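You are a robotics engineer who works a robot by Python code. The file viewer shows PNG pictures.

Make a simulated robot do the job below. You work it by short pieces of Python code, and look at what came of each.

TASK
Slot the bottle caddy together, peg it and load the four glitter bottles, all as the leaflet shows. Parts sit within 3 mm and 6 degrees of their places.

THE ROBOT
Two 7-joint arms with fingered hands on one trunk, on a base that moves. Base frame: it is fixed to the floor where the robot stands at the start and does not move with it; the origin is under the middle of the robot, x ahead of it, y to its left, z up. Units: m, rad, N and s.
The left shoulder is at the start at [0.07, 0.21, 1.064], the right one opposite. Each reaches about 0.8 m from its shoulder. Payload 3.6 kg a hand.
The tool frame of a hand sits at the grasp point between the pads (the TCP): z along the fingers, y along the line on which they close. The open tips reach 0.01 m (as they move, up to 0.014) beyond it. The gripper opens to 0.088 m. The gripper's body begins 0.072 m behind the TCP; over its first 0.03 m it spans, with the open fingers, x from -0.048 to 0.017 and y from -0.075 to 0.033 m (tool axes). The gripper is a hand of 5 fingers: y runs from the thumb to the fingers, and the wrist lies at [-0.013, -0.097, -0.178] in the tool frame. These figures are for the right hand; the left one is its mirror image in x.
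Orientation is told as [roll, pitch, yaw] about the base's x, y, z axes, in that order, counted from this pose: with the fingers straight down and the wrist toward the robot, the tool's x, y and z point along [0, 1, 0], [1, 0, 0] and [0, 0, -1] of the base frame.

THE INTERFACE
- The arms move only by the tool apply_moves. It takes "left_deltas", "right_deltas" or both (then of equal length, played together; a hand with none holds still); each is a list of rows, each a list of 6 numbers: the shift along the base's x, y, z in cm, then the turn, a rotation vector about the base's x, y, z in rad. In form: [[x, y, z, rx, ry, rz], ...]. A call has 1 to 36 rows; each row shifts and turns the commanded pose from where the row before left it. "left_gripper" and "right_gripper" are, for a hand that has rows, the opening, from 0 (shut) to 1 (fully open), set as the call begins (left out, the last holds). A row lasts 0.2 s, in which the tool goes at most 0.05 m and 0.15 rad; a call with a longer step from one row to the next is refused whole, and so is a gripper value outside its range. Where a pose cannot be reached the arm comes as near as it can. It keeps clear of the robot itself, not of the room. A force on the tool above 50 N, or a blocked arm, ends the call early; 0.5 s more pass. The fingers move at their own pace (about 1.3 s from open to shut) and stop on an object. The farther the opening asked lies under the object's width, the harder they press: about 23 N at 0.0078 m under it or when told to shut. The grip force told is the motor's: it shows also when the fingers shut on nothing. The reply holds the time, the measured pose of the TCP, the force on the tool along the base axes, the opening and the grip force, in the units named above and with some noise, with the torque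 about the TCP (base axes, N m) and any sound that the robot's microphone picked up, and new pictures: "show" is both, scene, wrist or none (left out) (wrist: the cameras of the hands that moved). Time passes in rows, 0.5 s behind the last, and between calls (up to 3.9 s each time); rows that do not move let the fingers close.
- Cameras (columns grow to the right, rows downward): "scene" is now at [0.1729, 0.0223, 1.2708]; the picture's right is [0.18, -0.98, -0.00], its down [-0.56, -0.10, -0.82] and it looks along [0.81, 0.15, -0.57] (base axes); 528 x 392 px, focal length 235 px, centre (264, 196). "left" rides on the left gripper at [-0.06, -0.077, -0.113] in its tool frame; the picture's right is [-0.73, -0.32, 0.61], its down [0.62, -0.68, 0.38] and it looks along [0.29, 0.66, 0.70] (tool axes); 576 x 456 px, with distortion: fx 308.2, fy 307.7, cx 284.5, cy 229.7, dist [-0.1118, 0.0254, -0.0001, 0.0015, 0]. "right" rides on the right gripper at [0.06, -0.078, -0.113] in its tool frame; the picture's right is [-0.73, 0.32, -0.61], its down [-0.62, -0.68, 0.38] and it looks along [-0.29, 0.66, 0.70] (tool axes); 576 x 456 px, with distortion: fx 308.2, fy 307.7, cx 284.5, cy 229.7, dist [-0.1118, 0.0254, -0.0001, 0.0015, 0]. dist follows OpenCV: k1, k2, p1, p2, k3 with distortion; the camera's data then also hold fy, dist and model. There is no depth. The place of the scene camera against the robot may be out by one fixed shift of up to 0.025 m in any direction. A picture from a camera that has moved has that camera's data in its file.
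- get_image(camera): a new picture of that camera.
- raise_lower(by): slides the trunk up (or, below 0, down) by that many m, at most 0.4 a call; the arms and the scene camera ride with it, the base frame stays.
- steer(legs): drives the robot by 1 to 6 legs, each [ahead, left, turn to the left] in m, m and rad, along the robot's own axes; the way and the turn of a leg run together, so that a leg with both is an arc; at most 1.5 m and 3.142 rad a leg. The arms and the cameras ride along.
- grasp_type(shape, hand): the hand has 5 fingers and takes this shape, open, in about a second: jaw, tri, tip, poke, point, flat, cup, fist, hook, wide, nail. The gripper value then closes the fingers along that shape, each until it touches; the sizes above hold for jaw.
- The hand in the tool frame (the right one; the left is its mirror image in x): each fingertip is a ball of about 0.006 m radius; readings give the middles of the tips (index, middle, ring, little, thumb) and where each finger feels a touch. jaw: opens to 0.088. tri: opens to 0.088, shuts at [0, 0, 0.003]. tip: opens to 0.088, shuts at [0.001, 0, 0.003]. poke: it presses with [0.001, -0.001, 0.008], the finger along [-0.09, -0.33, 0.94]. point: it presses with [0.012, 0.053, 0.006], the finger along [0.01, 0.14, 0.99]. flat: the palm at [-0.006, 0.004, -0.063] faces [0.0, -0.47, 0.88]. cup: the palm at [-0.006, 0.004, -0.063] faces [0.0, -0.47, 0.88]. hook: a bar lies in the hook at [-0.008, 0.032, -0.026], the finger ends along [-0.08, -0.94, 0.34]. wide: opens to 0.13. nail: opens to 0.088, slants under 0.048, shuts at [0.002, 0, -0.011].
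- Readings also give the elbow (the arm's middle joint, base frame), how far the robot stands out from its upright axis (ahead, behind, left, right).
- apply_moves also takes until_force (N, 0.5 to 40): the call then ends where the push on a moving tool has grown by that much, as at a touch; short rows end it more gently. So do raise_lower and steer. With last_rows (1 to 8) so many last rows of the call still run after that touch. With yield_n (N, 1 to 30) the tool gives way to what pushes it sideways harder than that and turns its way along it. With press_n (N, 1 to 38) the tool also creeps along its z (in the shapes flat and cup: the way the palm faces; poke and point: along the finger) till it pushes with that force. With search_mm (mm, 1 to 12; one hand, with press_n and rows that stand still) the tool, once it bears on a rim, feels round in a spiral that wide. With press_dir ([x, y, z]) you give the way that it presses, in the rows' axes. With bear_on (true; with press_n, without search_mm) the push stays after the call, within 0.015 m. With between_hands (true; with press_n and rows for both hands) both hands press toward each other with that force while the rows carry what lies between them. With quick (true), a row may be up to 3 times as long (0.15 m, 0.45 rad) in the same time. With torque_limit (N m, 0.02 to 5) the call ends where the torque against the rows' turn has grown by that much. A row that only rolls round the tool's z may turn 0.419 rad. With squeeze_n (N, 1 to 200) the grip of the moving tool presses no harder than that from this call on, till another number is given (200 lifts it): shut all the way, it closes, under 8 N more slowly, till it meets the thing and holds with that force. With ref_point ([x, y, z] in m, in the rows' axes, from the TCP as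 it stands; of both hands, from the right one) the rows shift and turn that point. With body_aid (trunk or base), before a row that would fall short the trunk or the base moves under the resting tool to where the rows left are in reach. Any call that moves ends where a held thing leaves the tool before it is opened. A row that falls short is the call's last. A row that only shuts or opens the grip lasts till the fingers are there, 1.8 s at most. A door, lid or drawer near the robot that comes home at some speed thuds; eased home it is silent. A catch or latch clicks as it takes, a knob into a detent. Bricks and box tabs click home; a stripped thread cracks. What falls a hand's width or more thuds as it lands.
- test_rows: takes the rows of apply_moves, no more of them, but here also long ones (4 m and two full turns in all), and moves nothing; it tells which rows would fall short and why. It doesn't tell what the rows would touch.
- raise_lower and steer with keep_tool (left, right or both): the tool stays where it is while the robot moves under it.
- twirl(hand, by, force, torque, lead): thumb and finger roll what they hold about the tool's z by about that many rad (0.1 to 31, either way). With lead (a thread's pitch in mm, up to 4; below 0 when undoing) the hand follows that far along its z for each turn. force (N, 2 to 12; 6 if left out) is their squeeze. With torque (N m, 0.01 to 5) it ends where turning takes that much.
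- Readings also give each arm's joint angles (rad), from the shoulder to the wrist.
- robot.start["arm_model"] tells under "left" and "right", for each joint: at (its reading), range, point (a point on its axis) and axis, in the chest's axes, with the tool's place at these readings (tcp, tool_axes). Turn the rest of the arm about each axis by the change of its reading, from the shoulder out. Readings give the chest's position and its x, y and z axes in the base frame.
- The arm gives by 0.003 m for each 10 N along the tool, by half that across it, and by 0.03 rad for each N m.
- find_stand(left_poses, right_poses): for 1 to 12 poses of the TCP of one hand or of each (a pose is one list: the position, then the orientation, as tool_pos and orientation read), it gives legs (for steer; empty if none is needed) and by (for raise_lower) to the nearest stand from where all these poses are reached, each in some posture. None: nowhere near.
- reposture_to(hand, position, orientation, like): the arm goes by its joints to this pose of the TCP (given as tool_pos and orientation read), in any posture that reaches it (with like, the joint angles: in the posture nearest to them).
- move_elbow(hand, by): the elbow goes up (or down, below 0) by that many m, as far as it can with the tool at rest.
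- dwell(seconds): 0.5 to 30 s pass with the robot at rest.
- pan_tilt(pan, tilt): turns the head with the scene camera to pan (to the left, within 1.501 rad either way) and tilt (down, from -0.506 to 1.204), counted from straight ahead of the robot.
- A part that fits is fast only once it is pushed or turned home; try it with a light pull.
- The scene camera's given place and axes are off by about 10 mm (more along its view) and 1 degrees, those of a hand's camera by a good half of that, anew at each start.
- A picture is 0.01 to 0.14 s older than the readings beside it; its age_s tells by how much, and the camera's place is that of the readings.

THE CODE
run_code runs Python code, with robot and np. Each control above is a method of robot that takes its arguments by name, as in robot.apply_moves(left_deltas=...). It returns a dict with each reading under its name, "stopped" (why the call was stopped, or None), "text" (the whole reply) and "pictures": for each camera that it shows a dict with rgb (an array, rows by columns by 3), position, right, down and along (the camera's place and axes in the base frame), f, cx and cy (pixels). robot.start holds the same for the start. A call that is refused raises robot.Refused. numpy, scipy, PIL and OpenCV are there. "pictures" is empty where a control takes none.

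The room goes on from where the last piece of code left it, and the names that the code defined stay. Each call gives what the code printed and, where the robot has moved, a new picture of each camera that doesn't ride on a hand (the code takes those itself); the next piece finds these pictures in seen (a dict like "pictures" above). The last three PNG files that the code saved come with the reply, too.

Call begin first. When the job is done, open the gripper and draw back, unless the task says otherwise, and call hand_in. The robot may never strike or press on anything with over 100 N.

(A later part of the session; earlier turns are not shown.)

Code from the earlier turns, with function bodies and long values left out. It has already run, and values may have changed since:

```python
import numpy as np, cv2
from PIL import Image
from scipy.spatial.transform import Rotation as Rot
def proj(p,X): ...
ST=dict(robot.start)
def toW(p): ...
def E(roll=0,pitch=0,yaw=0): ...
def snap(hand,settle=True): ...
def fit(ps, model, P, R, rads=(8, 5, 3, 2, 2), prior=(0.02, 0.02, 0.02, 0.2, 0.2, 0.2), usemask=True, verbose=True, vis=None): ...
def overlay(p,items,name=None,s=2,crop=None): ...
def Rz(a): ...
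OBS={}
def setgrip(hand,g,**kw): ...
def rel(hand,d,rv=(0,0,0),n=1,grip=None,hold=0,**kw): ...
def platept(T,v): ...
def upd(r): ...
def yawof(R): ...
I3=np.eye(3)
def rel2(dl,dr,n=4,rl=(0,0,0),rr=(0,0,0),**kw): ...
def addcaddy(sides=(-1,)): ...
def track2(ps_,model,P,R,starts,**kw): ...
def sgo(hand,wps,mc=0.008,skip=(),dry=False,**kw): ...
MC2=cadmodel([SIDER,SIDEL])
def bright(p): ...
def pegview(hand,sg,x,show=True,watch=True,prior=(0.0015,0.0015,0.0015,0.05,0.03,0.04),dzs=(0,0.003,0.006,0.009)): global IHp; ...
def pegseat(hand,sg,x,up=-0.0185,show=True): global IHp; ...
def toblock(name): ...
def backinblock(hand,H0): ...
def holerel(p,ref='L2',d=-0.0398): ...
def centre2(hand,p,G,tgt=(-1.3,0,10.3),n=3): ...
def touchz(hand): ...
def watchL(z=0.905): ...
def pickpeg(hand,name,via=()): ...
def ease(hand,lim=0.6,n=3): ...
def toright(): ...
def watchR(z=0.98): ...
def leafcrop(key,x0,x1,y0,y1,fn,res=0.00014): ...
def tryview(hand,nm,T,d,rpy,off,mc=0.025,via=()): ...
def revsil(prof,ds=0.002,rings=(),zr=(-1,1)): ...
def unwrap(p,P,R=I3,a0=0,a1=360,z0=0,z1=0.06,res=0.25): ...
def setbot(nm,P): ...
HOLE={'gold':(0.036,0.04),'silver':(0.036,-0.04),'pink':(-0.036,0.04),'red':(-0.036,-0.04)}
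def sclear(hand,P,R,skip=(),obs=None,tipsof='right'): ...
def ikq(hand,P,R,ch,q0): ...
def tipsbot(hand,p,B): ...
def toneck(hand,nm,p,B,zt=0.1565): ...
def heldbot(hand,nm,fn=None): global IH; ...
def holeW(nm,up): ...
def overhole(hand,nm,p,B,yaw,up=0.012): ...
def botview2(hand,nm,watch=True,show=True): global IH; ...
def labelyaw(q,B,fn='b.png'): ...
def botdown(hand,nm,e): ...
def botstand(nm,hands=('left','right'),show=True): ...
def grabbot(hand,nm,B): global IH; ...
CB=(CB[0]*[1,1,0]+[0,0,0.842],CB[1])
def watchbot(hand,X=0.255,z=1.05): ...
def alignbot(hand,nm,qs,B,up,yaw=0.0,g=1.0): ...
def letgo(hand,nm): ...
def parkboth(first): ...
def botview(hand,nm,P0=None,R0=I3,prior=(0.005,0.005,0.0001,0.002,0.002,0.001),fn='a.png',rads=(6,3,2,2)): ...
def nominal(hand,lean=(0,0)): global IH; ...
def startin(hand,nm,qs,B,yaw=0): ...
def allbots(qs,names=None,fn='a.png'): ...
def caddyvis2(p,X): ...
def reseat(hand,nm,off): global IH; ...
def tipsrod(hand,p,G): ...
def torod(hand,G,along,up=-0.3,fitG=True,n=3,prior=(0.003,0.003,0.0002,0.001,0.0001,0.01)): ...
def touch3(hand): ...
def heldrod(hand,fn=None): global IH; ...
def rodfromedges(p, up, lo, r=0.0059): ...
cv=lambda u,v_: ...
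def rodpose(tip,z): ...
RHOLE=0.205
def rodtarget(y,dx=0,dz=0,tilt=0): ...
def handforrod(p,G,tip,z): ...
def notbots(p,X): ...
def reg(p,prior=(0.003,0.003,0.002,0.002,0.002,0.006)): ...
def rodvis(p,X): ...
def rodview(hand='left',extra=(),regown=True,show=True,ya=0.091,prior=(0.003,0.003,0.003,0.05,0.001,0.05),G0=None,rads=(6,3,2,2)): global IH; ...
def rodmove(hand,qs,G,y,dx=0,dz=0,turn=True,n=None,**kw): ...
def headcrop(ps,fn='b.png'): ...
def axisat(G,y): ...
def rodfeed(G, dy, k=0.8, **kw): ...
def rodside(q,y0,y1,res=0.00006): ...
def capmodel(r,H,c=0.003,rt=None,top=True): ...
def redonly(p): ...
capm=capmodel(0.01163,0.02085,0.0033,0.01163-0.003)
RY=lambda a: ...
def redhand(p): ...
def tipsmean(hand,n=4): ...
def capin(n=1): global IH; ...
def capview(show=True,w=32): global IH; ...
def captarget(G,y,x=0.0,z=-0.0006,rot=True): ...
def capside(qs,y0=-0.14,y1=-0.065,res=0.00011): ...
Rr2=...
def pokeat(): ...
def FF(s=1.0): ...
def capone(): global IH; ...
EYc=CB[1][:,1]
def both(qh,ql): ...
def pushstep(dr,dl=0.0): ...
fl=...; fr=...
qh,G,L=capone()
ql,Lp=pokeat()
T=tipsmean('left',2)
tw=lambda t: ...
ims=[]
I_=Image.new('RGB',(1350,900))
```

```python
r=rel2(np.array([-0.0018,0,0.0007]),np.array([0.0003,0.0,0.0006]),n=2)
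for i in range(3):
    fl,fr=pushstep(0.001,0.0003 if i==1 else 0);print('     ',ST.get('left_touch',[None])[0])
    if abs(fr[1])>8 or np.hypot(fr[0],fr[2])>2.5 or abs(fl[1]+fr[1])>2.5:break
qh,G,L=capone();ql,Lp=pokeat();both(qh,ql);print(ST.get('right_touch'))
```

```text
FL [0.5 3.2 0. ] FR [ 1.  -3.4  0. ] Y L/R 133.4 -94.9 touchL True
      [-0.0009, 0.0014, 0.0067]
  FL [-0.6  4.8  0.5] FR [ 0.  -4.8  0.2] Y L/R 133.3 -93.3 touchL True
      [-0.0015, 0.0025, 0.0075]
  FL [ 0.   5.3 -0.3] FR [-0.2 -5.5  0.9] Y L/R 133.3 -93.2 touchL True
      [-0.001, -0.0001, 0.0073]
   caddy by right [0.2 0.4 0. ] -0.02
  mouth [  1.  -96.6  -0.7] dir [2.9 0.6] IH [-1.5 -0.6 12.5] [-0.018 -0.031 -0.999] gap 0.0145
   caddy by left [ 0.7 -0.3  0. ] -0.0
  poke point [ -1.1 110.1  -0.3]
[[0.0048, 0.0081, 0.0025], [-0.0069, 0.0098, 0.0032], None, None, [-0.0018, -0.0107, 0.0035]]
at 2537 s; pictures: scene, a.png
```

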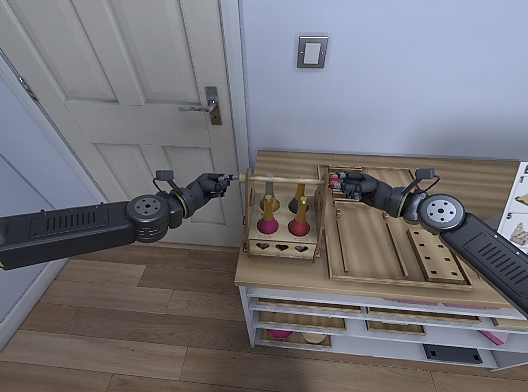

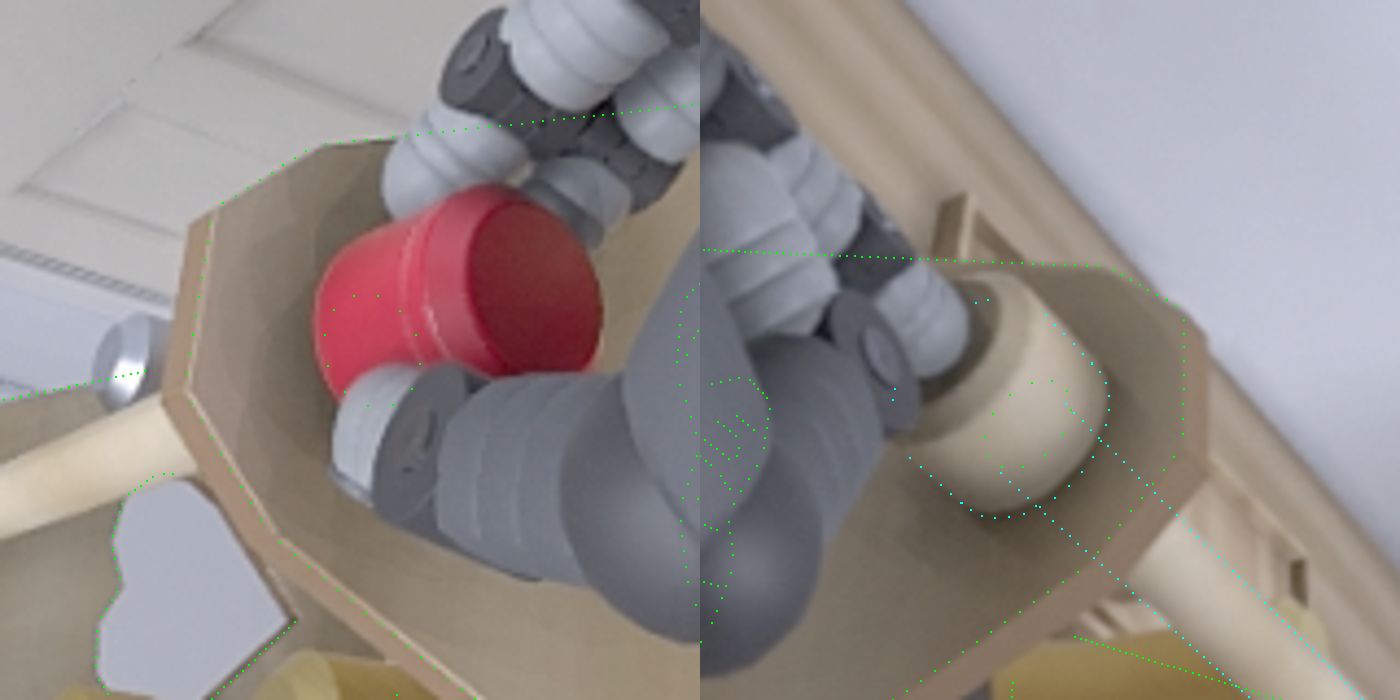

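```python
for i in range(4):
    fl,fr=pushstep(0.001,0.0005 if i in(0,2) else 0);print('     ',ST.get('left_touch',[None])[0])
    if abs(fr[1])>10 or np.hypot(fr[0],fr[2])>2.5 or abs(fl[1]+fr[1])>2.0:break
qh,G,L=capone();ql,Lp=pokeat();both(qh,ql);print(ST.get('right_touch'))
```

```text
FL [-0.   5.4 -0.1] FR [-0.3 -5.9  1.4] Y L/R 133.5 -93.1 touchL True
      [-0.0012, 0.0018, 0.0086]
  FL [-0.3  6.6  0.1] FR [-0.  -6.3  0.7] Y L/R 133.3 -91.0 touchL True
      [-0.0017, 0.0032, 0.0082]
  FL [ 0.5  8.7 -0.4] FR [ 0.1 -8.6  0.8] Y L/R 133.7 -90.9 touchL True
      [-0.0011, 0.0017, 0.0071]
  FL [-1.1  8.4  1.6] FR [ 0.5 -7.9  0.9] Y L/R 133.7 -90.9 touchL True
      [-0.0006, 0.0024, 0.0075]
   caddy by right [0.6 1.3 0.7] -0.14
  mouth [  0.7 -94.8  -0.5] dir [2.5 0.5] IH [-1.4 -0.6 12.1] [-0.015 -0.027 -1.   ] gap 0.0146
   caddy by left [ 1.3 -0.   0.2] -0.04
  poke point [ -1.8 110.    0.1]
[[0.0046, 0.0091, 0.0027], [-0.0064, 0.0101, 0.0033], None, None, [-0.0013, -0.0114, 0.0014]]
at 2543 s; pictures: scene, a.png
```

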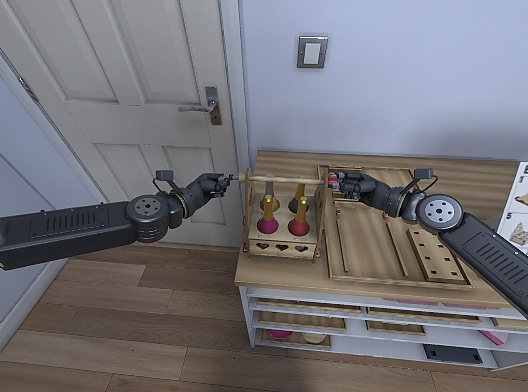

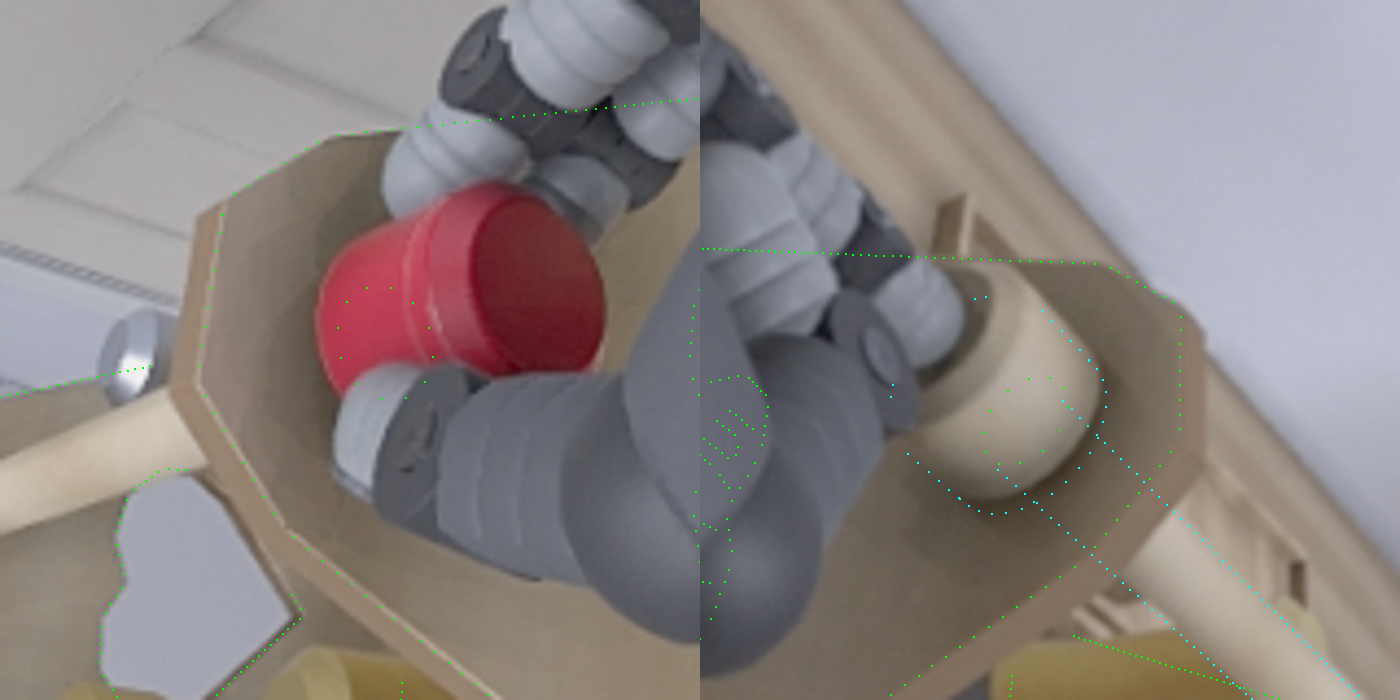

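```python
for i in range(8):
    net=fl[1]+fr[1]
    dr=-0.001 if -fr[1]>0.8 else 0;dl=-0.0005 if (fl[1]>0.8 and (net>0.3 or i%2==1)) else 0
    if dr==0 and fl[1]<1.2:break
    fl,fr=pushstep(dr,dl if dr else -0.0007)
qh,G,L=capone();ql,Lp=pokeat();both(qh,ql)
```

```text
FL [-1.2  7.4  2. ] FR [-0.3 -7.6  1.4] Y L/R 133.4 -90.6 touchL True
  FL [-0.9  6.4  1.2] FR [ 0.3 -5.6  0.5] Y L/R 133.9 -90.4 touchL True
  FL [-0.6  5.3  1.2] FR [ 0.3 -5.4  1.8] Y L/R 133.6 -90.8 touchL True
  FL [-0.4  3.   1.2] FR [ 0.1 -3.   0.2] Y L/R 133.6 -91.6 touchL True
  FL [-0.4  1.7  0.8] FR [-0.4 -1.9 -0.2] Y L/R 133.1 -92.2 touchL True
  FL [-0.1  0.7  0.4] FR [-0.4 -1.  -0.6] Y L/R 133.3 -92.8 touchL True
  FL [ 0.2  0.2 -0.2] FR [ 0.4 -0.4 -0.2] Y L/R 133.1 -94.2 touchL False
   caddy by right [0.2 0.6 0.2] -0.1
  mouth [  0.7 -97.1  -0.3] dir [2.3 0.2] IH [-1.2 -0.5 13. ] [-0.01  -0.026 -1.   ] gap 0.0154
   caddy by left [ 0.6 -0.7 -0. ] -0.08
  poke point [ -1.4 109.8  -1. ]
at 2552 s; pictures: scene, a.png
```

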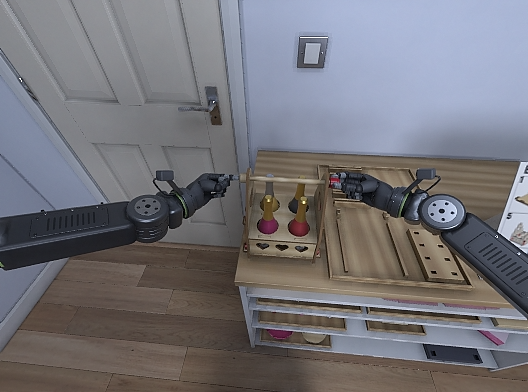

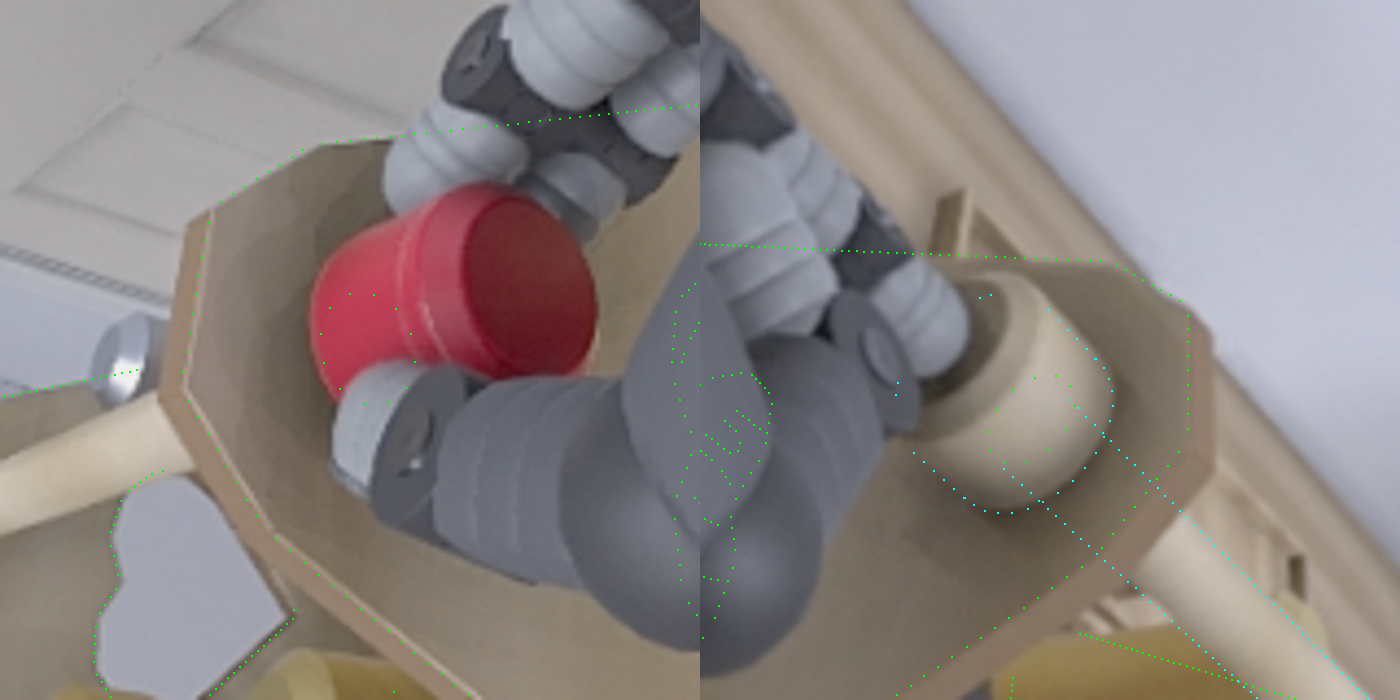

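```python
GC=G
setgrip('right',0.42);FF(0.6)
r=rel('right',-EYc*0.05,n=8,until_force=2.5)
def capon(hand='right',G0=None,prior=(0.0005,0.003,0.0005,0.02,0.02,0.02)):
    global GC
    ph=snap(hand);qh=reg(ph,(0.0015,0.0015,0.001,0.001,0.001,0.002))
    P,R=fit([redhand(qh)],capm,*(G0 or GC),rads=(5,3,2,2),prior=prior,verbose=False);GC=(P,R)
    L=(P-CB[0])@CB[1]-[0,0,RHOLE];z=R[:,2]@CB[1];print('  mouth',(L*1000).round(1),'dir',np.degrees(-z[[0,2]]).round(1));return qh,L
Rcap=CB[1]@np.array([[1,0,0],[0,0,-1],[0,1,0]])
qh,L=capon(G0=(platept(CB,[0,-0.097,RHOLE-0.0008]),Rcap))
u=proj(qh,GC[0]);overlay(bright(qh),[(MC2,*CB),(capm,*GC)],'a.png',6,crop=(u[0]-80,u[1]-70,u[0]+100,u[1]+70));
```

```text
FL [-0.1  0.5  0.2] FR [ 0.   0.3 -0.1] Y L/R 133.1 -94.2 touchL False
   caddy by right [0.6 0.3 0.5] -0.16
  mouth [ -0.4 -97.7  -0.6] dir [-0.5 -0.1]
at 2557 s; pictures: scene, a.png
```

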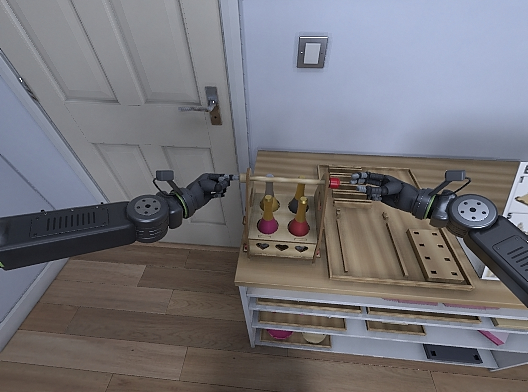

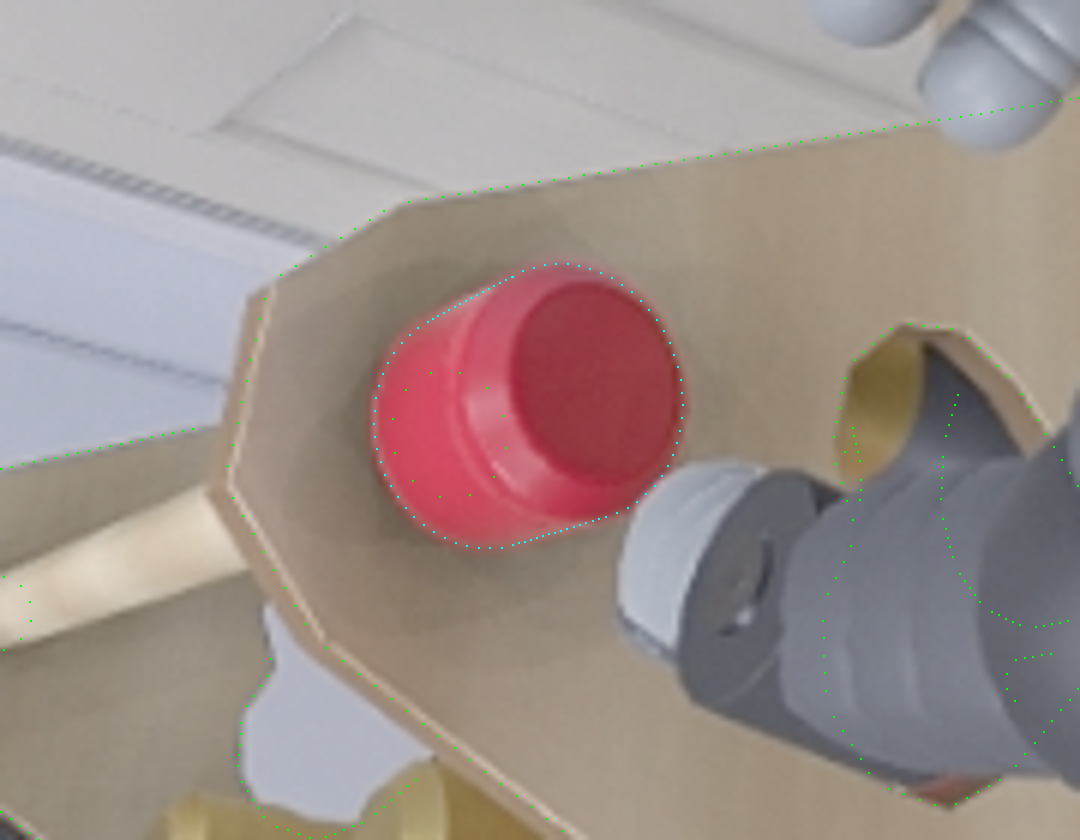

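```python
r=rel('right',-EYc*0.02,n=3)
r=upd(robot.grasp_type(shape='poke',hand='right'));print((tipsmean('right',2)[0]*1000).round(1),ST['right_finger_gap'])
fdr=np.array([-0.09,-0.33,0.94]);fdr/=np.linalg.norm(fdr);PKR=np.array([0.001,0.0005,0.008])
R0_=RY(20)@E(90,0,0);f0=R0_@fdr;ax=np.cross(f0,EYc);RR2=Rot.from_rotvec(ax/np.linalg.norm(ax)*np.arcsin(np.linalg.norm(ax))).as_matrix()@R0_
CAPE=platept(CB,[0,-0.1187,RHOLE-0.0008])
w=[(CAPE-EYc*0.02-RR2@PKR,RR2)]
if sgo('right',w,mc=0.012,dry=True,skip=('rod',)): sgo('right',w,mc=0.012,skip=('rod',),step=0.012)
def pokeR():
    qh,L=capon();Lp=(qh['tP']+qh['tR']@PKR-CB[0])@CB[1]-[0,0,RHOLE];print('  poke point R',(Lp*1000).round(1));return qh,L,Lp
qh,L,Lq=pokeR();ql,Lp=pokeat();both(qh,ql);FF(0.6);print(ST['right_joint angles'])
```

```text
[ 2.  -1.6  2. ] 0.0
right clear [(0.0443, 'cs-1_3', 'f0'), (0.047, 'cs-1_2', 'f0'), (0.0694, 'cs-1_1', 'f0')] 
right clear [(0.0443, 'cs-1_3', 'f0'), (0.047, 'cs-1_2', 'f0'), (0.0694, 'cs-1_1', 'f0')] 
   caddy by right [-0.   0.9  0.6] -0.12
  mouth [ -0.5 -97.6  -0.2] dir [0.2 0.5]
  poke point R [  -0.6 -138.4   -1. ]
   caddy by left [ 0.6 -0.7 -0. ] -0.07
  poke point [ -1.4 109.8  -1. ]
  FL [ 0.2 -0.2  0. ] FR [-0.1  0.   0.6] Y L/R 133.0 -129.1 touchL False
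[0.394, 0.925, -0.625, 1.981, 0.752, -0.347, 2.056]
at 2564 s; pictures: scene, a.png
```

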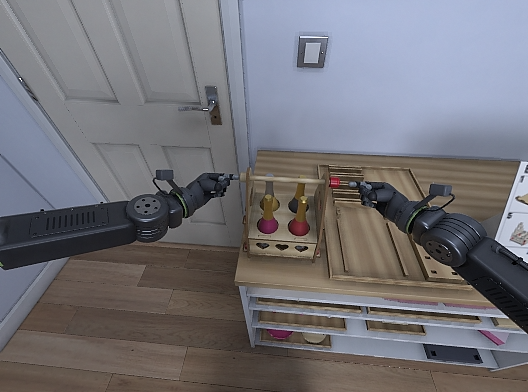

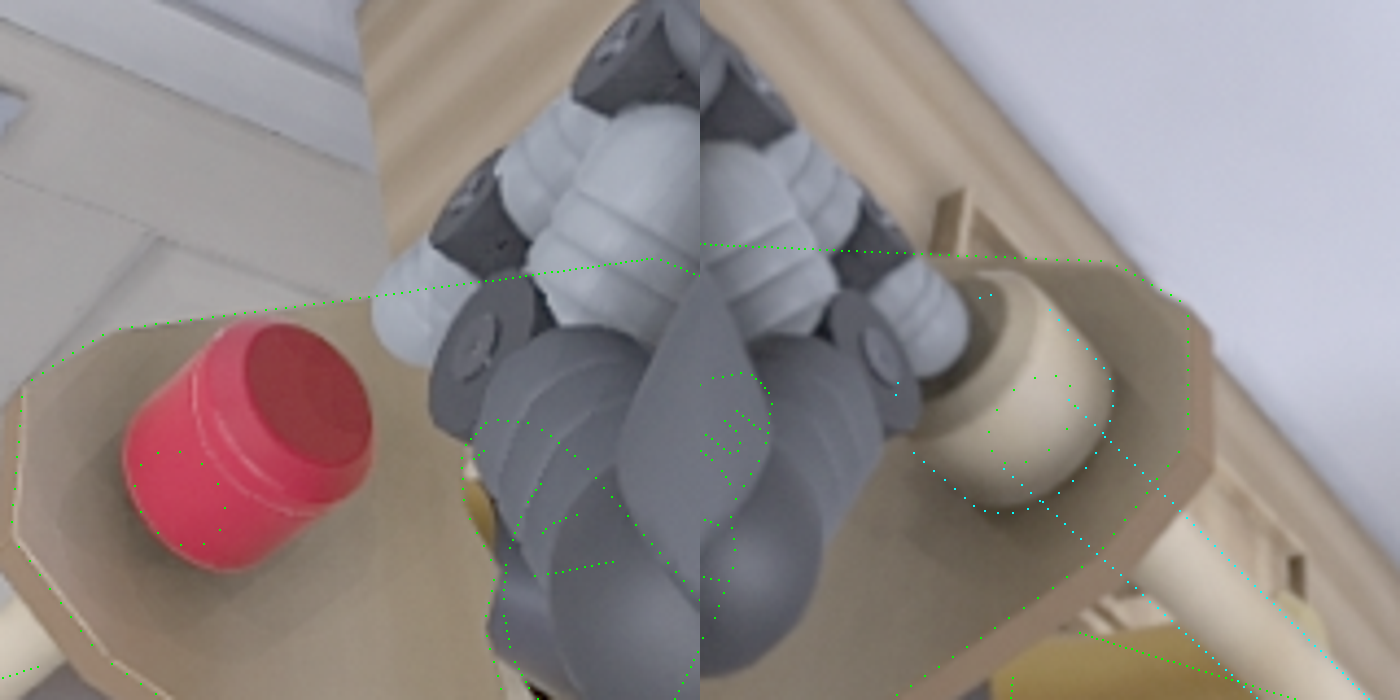

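```python
headm=revsil([[0,0.0118],[0.0155,0.0118]],ds=0.001,rings=((0,0.0118,-80,80),))
HY=0.091
def heady():
    global HY
    pl=snap('left',settle=False);ql=reg(pl,(0.0015,0.0015,0.001,0.001,0.001,0.002))
    P,R=fit([ql],headm,platept(CB,[0,HY,RHOLE-0.0008]),Rr2,rads=(4,3,2),prior=(0.0003,0.003,0.0003,0.001,0.001,0.001),verbose=False)
    L=(P-CB[0])@CB[1]-[0,0,RHOLE];HY=L[1];print('  head face',(L*1000).round(1));return ql,L
ql,Lh=heady()
r=rel('right',EYc*0.016+[0.0003,0,0.0002],n=6,until_force=2.2)
for i in range(7):
    fl,fr=pushstep(0.001)
    if fr[1]<-0.8:break
for i in range(4):
    fl,fr=pushstep(0.0008,0.0008);print('     ',ST.get('left_touch',[None])[0],ST.get('right_touch',[None])[0])
    if abs(fr[1])>6.5 or np.hypot(fr[0],fr[2])>2.5 or np.hypot(fl[0],fl[2])>2.5 or abs(fl[1]+fr[1])>2.0:break
qh,L,Lq=pokeR();ql,Lh=heady();print('span head-mouth',((Lh[1]-L[1])*1000).round(1));both(qh,ql)
```

```text
caddy by left [ 0.6 -0.7 -0. ] -0.08
  head face [ 0.2 90.8 -0.6]
  FL [-0.1 -0.  -0.1] FR [-0.2  0.1  0. ] Y L/R 133.1 -112.5 touchL False
  FL [ 0. -0.  0.] FR [ 0.1 -0.1  0. ] Y L/R 133.1 -111.3 touchL False
  FL [-0.   0.4  0.4] FR [-0.  -0.  -0.2] Y L/R 133.1 -111.4 touchL False
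  FL [ 0.5 -0.1  0.2] FR [-0.  -0.2  0.1] Y L/R 133.1 -110.0 touchL False
  FL [ 0.  -0.1  0.3] FR [-0.1 -0.1  0. ] Y L/R 133.1 -110.1 touchL False
  FL [ 0.1  0.8 -0.2] FR [-0.  -0.4  0.1] Y L/R 133.4 -107.3 touchL True
  FL [0.1 1.6 0.4] FR [-0.6 -1.1  0.2] Y L/R 133.5 -107.2 touchL True
  FL [0.  2.1 0.3] FR [-0.1 -2.3 -0.4] Y L/R 133.1 -107.6 touchL True
      [-0.0018, 0.0005, 0.0074] [0.0012, 0.0, 0.007]
  FL [-0.4  6.1  0.4] FR [-0.6 -5.7 -0.1] Y L/R 132.1 -106.2 touchL True
      [-0.0006, 0.0021, 0.0086] [0.0017, 0.0039, 0.008]
  FL [-0.6  6.8  0.3] FR [-0.8 -6.4  0.6] Y L/R 132.2 -106.4 touchL True
      [-0.002, 0.003, 0.0091] [0.0023, 0.0039, 0.0083]
  FL [-0.2  8.   0. ] FR [-0.7 -7.5  0.8] Y L/R 132.7 -105.9 touchL True
      [-0.0005, 0.0035, 0.0092] [0.0026, 0.0038, 0.0082]
   caddy by right [0.3 1.5 0.6] 0.09
  mouth [ -0.4 -95.7  -0.1] dir [0.2 0.3]
  poke point R [  -0.8 -115.3    0.1]
   caddy by left [1.5 0.5 0.8] -0.06
  head face [ 0.3 91.3 -0.5]
span head-mouth 187.0
at 2580 s; pictures: scene, a.png
```

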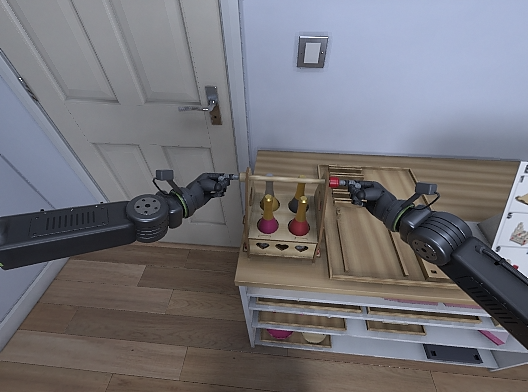

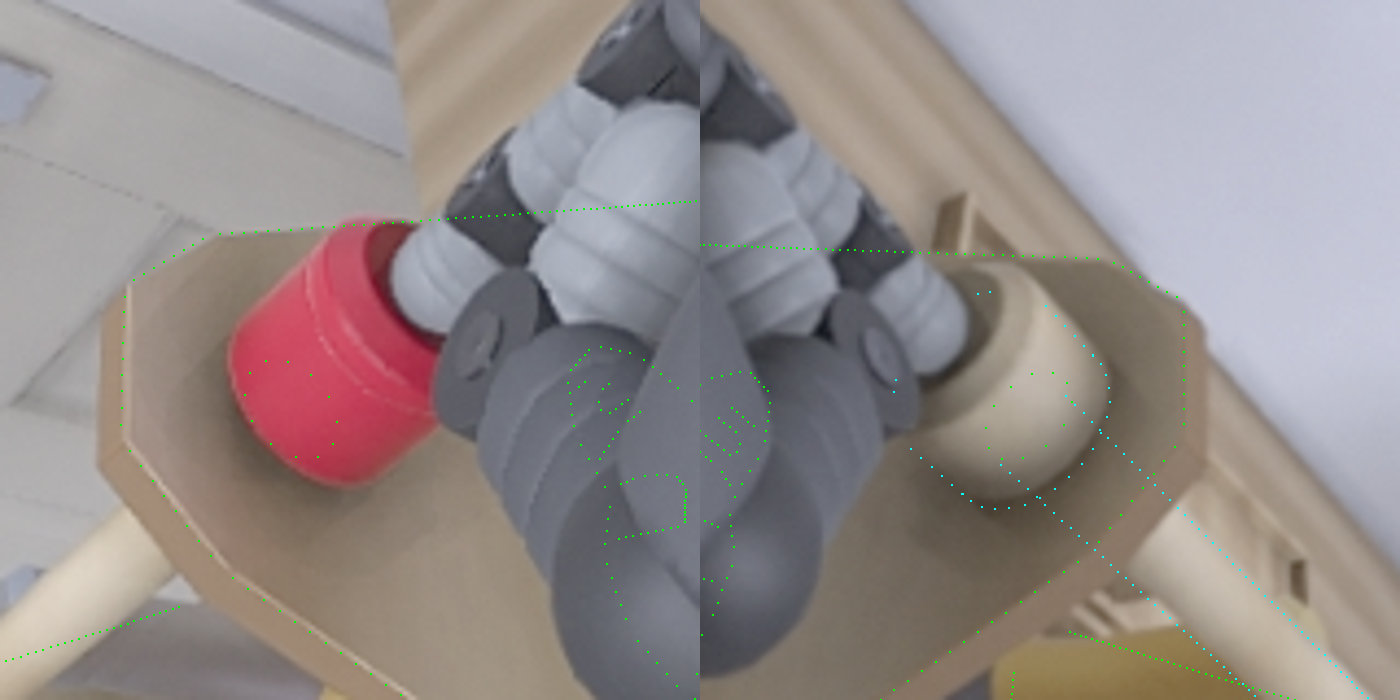

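```python
def squeeze(n,fmax,dr=0.0008,dl=0.0006):
    for i in range(n):
        fl,fr=pushstep(dr,dl);print('     ',ST.get('left_touch',[None])[0],ST.get('right_touch',[None])[0])
        if abs(fr[1])>fmax or np.hypot(fr[0],fr[2])>3 or np.hypot(fl[0],fl[2])>3 or abs(fl[1]+fr[1])>2.0:break
    qh,L,Lq=pokeR();ql,Lh=heady();print('span head-mouth',((Lh[1]-L[1])*1000).round(1));both(qh,ql);return fl,fr
fl,fr=squeeze(3,12.5)
```

```text
FL [ 0.2  9.9 -0.3] FR [-1.  -9.5  1. ] Y L/R 132.3 -106.1 touchL True
      [-0.0012, 0.0023, 0.0091] [0.001, 0.0039, 0.0089]
  FL [ 1.2 10.5 -0.7] FR [ -0.9 -10.7   1.4] Y L/R 132.4 -106.8 touchL True
      [-0.0021, -0.0044, 0.007] [0.002, 0.0036, 0.0074]
   ['heard: snap']
  FL [0.9 9.  1.6] FR [-1.  -9.1  1.3] Y L/R 129.9 -104.3 touchL True
      [-0.0022, -0.0029, 0.0072] [0.0017, 0.0042, 0.0084]
   caddy by right [1.1 0.4 0.1] 0.31
  mouth [ -0.1 -93.1   0.2] dir [-0.1  0. ]
  poke point R [   0.3 -112.4    0.1]
   caddy by left [-0.5  0.   1.2] 0.03
  head face [-0.6 89.5 -1.5]
span head-mouth 182.6
at 2585 s; pictures: scene, a.png
```

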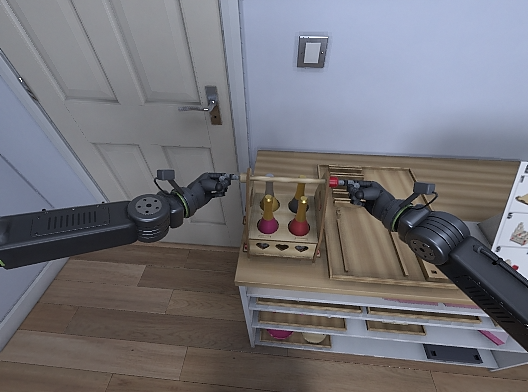

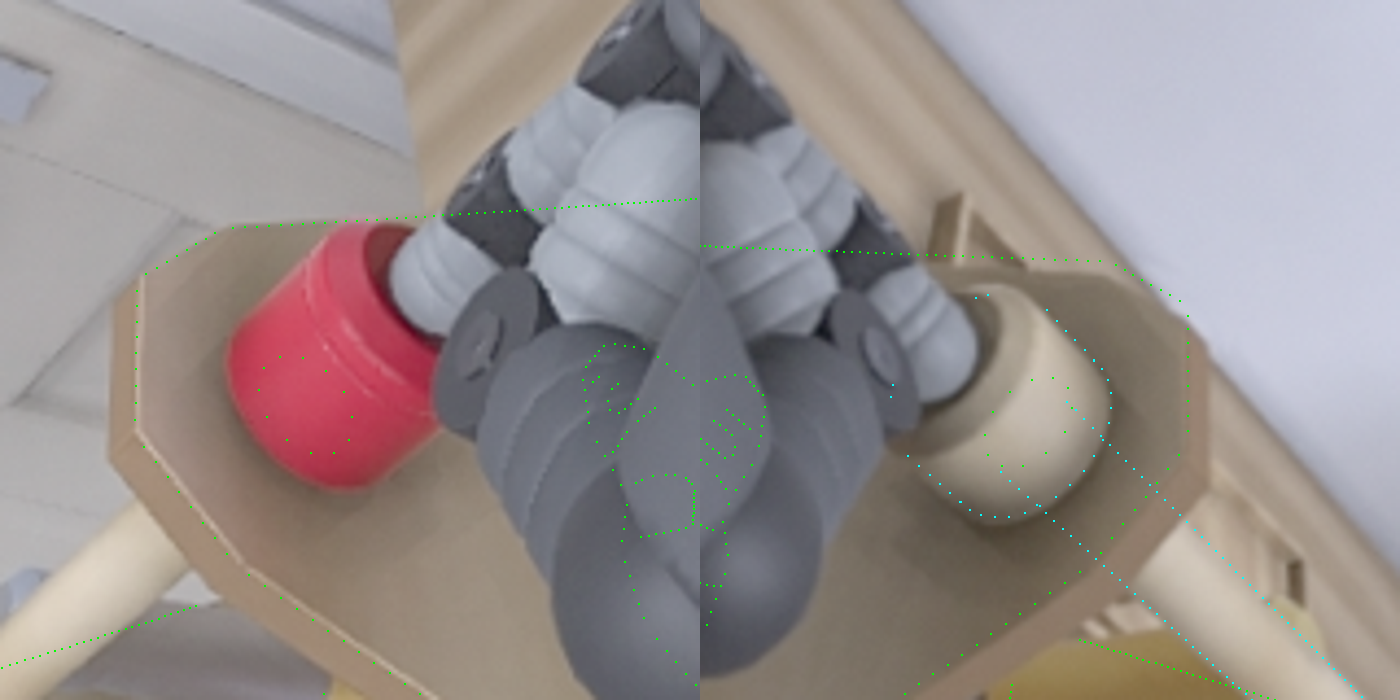

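```python
for i in range(10):
    dl=-0.001;dr=-0.0003 if i<3 else -0.001
    if fl[1]<0.6 and -fr[1]<0.6:break
    fl,fr=pushstep(dr,dl)
    if abs(fl[1]+fr[1])>2:print('net');break
qh,L,Lq=pokeR();ql,Lh=heady();print('span head-mouth',((Lh[1]-L[1])*1000).round(1));both(qh,ql)
```

```text
FL [-1.6  1.9  1.1] FR [-0.1 -1.9  0.2] Y L/R 128.8 -102.2 touchL True
  FL [-5.4  1.6  3.8] FR [-1.1 -0.9  0. ] Y L/R 128.0 -103.1 touchL True
  FL [-0.4  0.1 -0.5] FR [0.2 0.1 0.1] Y L/R 130.4 -103.3 touchL False
   caddy by right [-1.1  0.   0. ] 0.02
  mouth [ -0.1 -88.2   0.1] dir [1.  0.9]
  poke point R [   1.9 -111.    -0.6]
   caddy by left [ 1.7 -1.2  0.5] 0.01
  head face [-0.1 89.  -0.9]
span head-mouth 177.1
at 2592 s; pictures: scene, a.png
```

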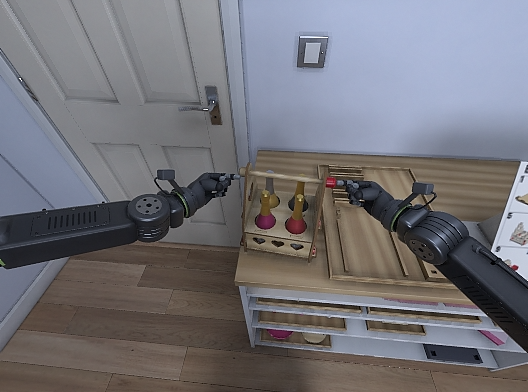

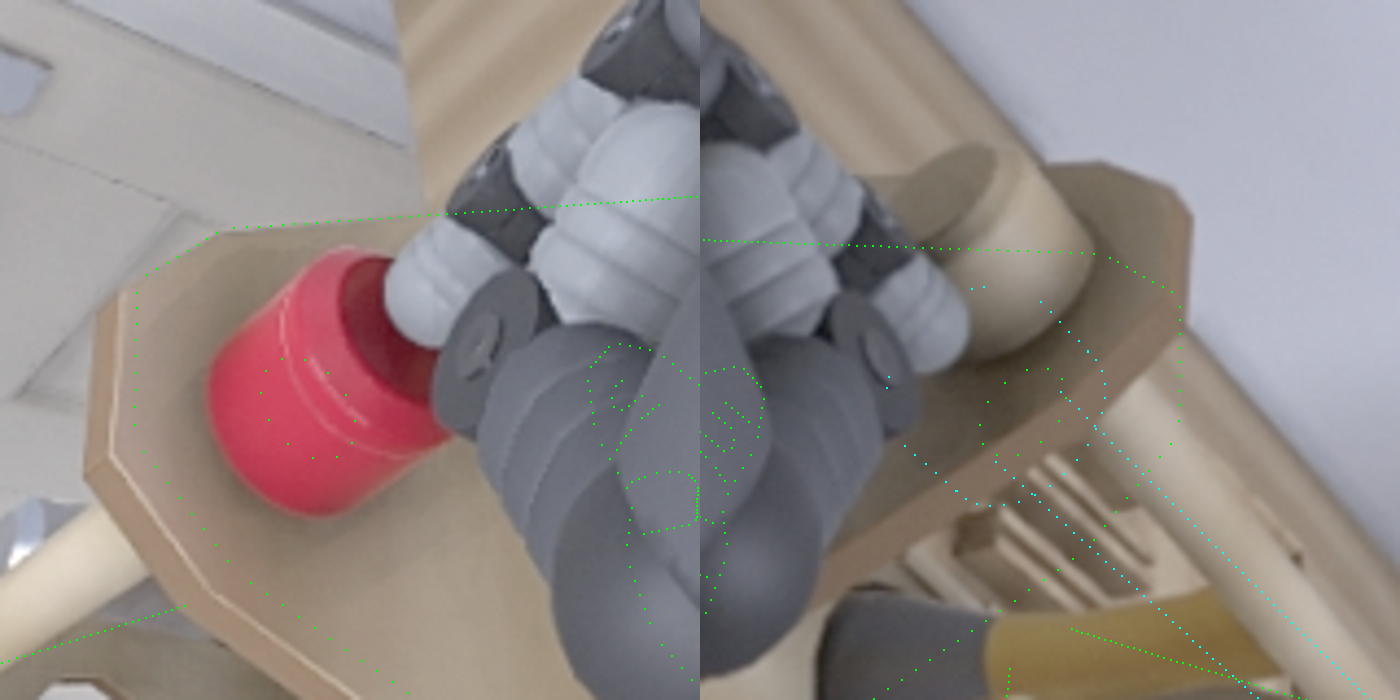

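```python
CBold=CB
r=rel2(EYc*0.04,-EYc*0.04,n=8,until_force=2.5);FF(1.0)
pl=snap('left');pr=snap('right',settle=False)
I_=Image.new('RGB',(1728,684)); I_.paste(overlay(bright(pl),[(MC2,*CB)],None,1.5),(0,0)); I_.paste(overlay(bright(pr),[(MC2,*CB)],None,1.5),(864,0)); I_.save('a.png')
```

```text
FL [0.2 0.  0.2] FR [-0.2 -0.1 -0.1] Y L/R 169.5 -141.0 touchL False
at 2595 s; pictures: scene, a.png
```

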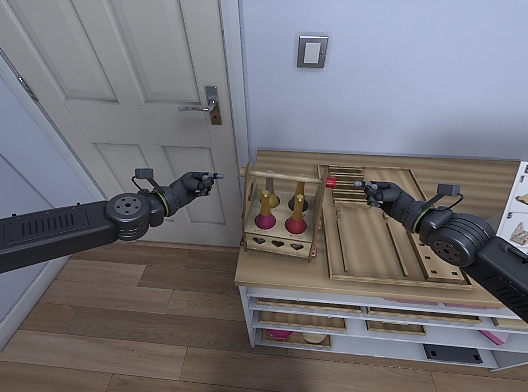

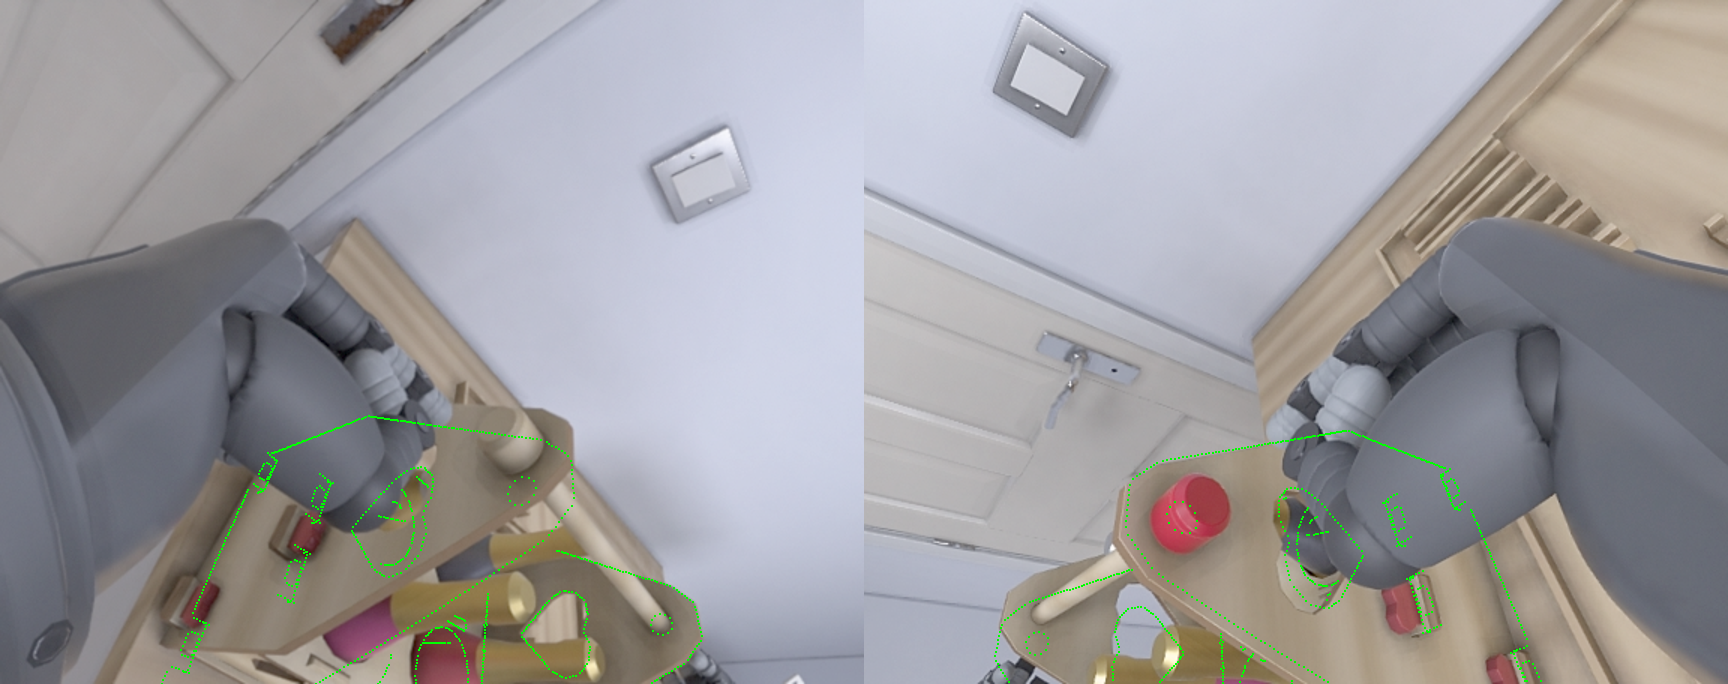

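```python
st=[(np.array([dx,dy,0]),Rz(a)) for dx in(0.005,0.010) for dy in(0.0,0.004) for a in(-4,-6,-8)]
B=track2([pl,pr],MC2,*CB,st,rads=(8,5,3,2,2),prior=(0.01,0.01,0.002,0.01,0.01,0.05))
CB=(B[0],Rz(yawof(B[1])));inw=CB[1][:,1];addcaddy(sides=(-1,1));print(CB[0],yawof(CB[1]))
for sx in(-1,1):
    for sy in(-1,1):print('foot',sx,sy,platept(CB,[sx*0.08,sy*0.091,-0.023]).round(4))
I_=Image.new('RGB',(1728,684));I_.paste(overlay(bright(pl),[(MC2,*CB)],None,1.5),(0,0));I_.paste(overlay(bright(pr),[(MC2,*CB)],None,1.5),(864,0));I_.save('a.png')
```

```text
track2 [524.9  20.3 843.8] rpy [ 0.26 -0.08 -5.49] [[205.0, 572.0], [134.0, 304.0]]
[0.5249 0.0203 0.8438] -5.487823257105161
foot -1 -1 [ 0.4366 -0.0626  0.8208]
foot -1 1 [0.454  0.1185 0.8208]
foot 1 -1 [ 0.5959 -0.0779  0.8208]
foot 1 1 [0.6133 0.1032 0.8208]
at 2595 s; pictures: a.png
```

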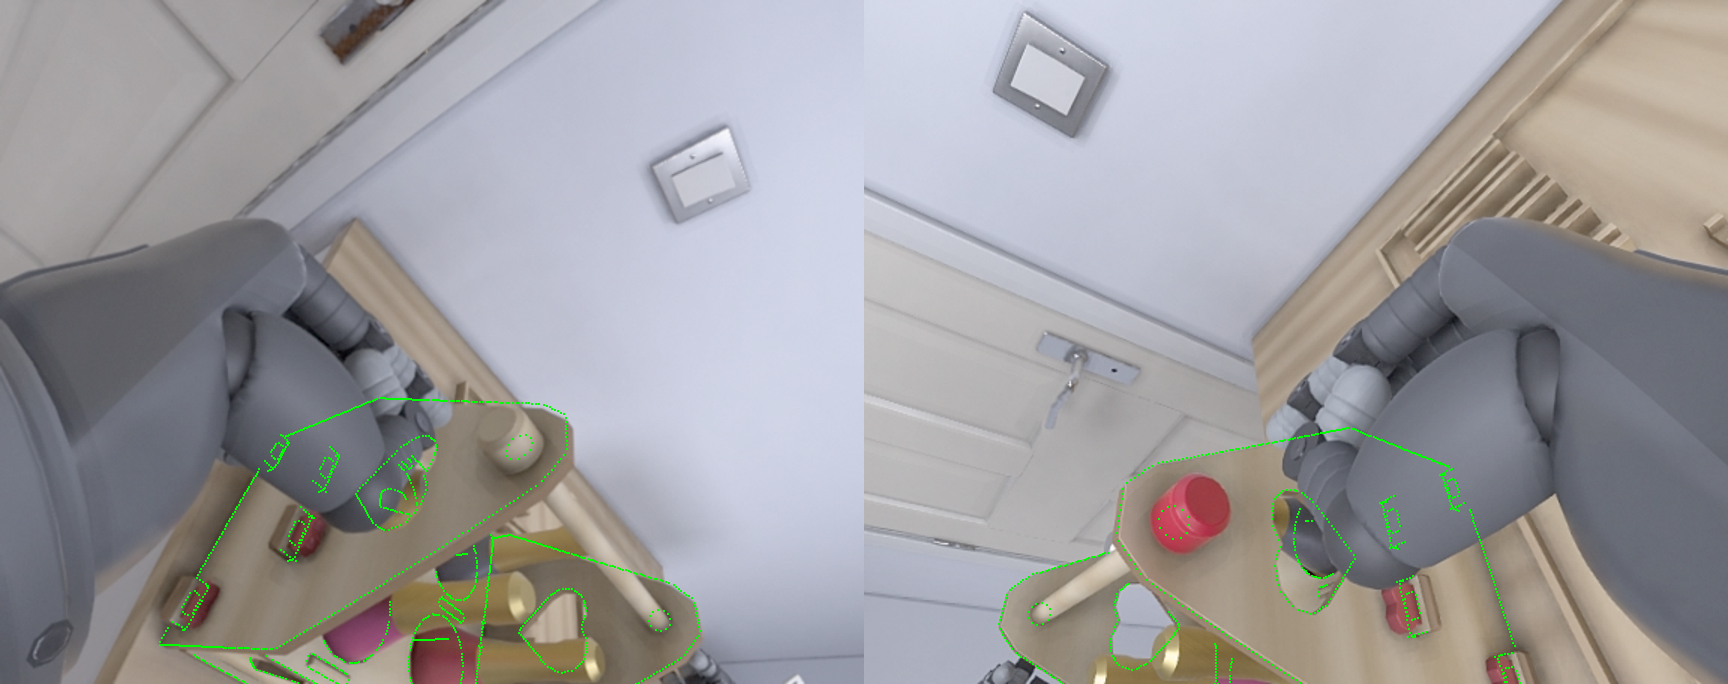

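```python
OBS['rod']=(platept(CB,[0,-0.001,RHOLE]),np.array([0.012,0.113,0.012]),CB[1])
for nm in HOLE:
    OBS[nm]=(platept(CB,[*HOLE[nm],0.045]),OBS[nm][1],I3);OBS[nm+'n']=(platept(CB,[*HOLE[nm],0.137]),OBS[nm+'n'][1],I3)
EYc=CB[1][:,1];Rcap=CB[1]@np.array([[1,0,0],[0,0,-1],[0,1,0]]);Rr2=CB[1]@np.array([[1,0,0],[0,0,1],[0,-1,0]])
qh,L=capon(G0=(platept(CB,[0,-0.092,RHOLE-0.0008]),Rcap));HY=0.091;ql,Lh=heady();print('span',((Lh[1]-L[1])*1000).round(1))
I_=Image.new('RGB',(1400,700))
u=proj(qh,GC[0]);I_.paste(overlay(bright(qh),[(MC2,*CB),(capm,*GC)],None,7,crop=(u[0]-50,u[1]-50,u[0]+50,u[1]+50)),(0,0))
Hp=platept(CB,Lh+[0,0,RHOLE]);u=proj(ql,Hp);I_.paste(overlay(bright(ql),[(MC2,*CB),(headm,Hp,Rr2)],None,7,crop=(u[0]-50,u[1]-50,u[0]+50,u[1]+50)),(700,0));I_.save('a.png')
```

```text
caddy by right [ 0.1 -0.2 -0.3] -0.03
  mouth [ -0.3 -92.6  -0.5] dir [-0.8 -0.8]
   caddy by left [-0.2 -0.9 -0.5] -0.04
  head face [-0.2 91.  -1. ]
span 183.6
at 2596 s; pictures: scene, a.png
```

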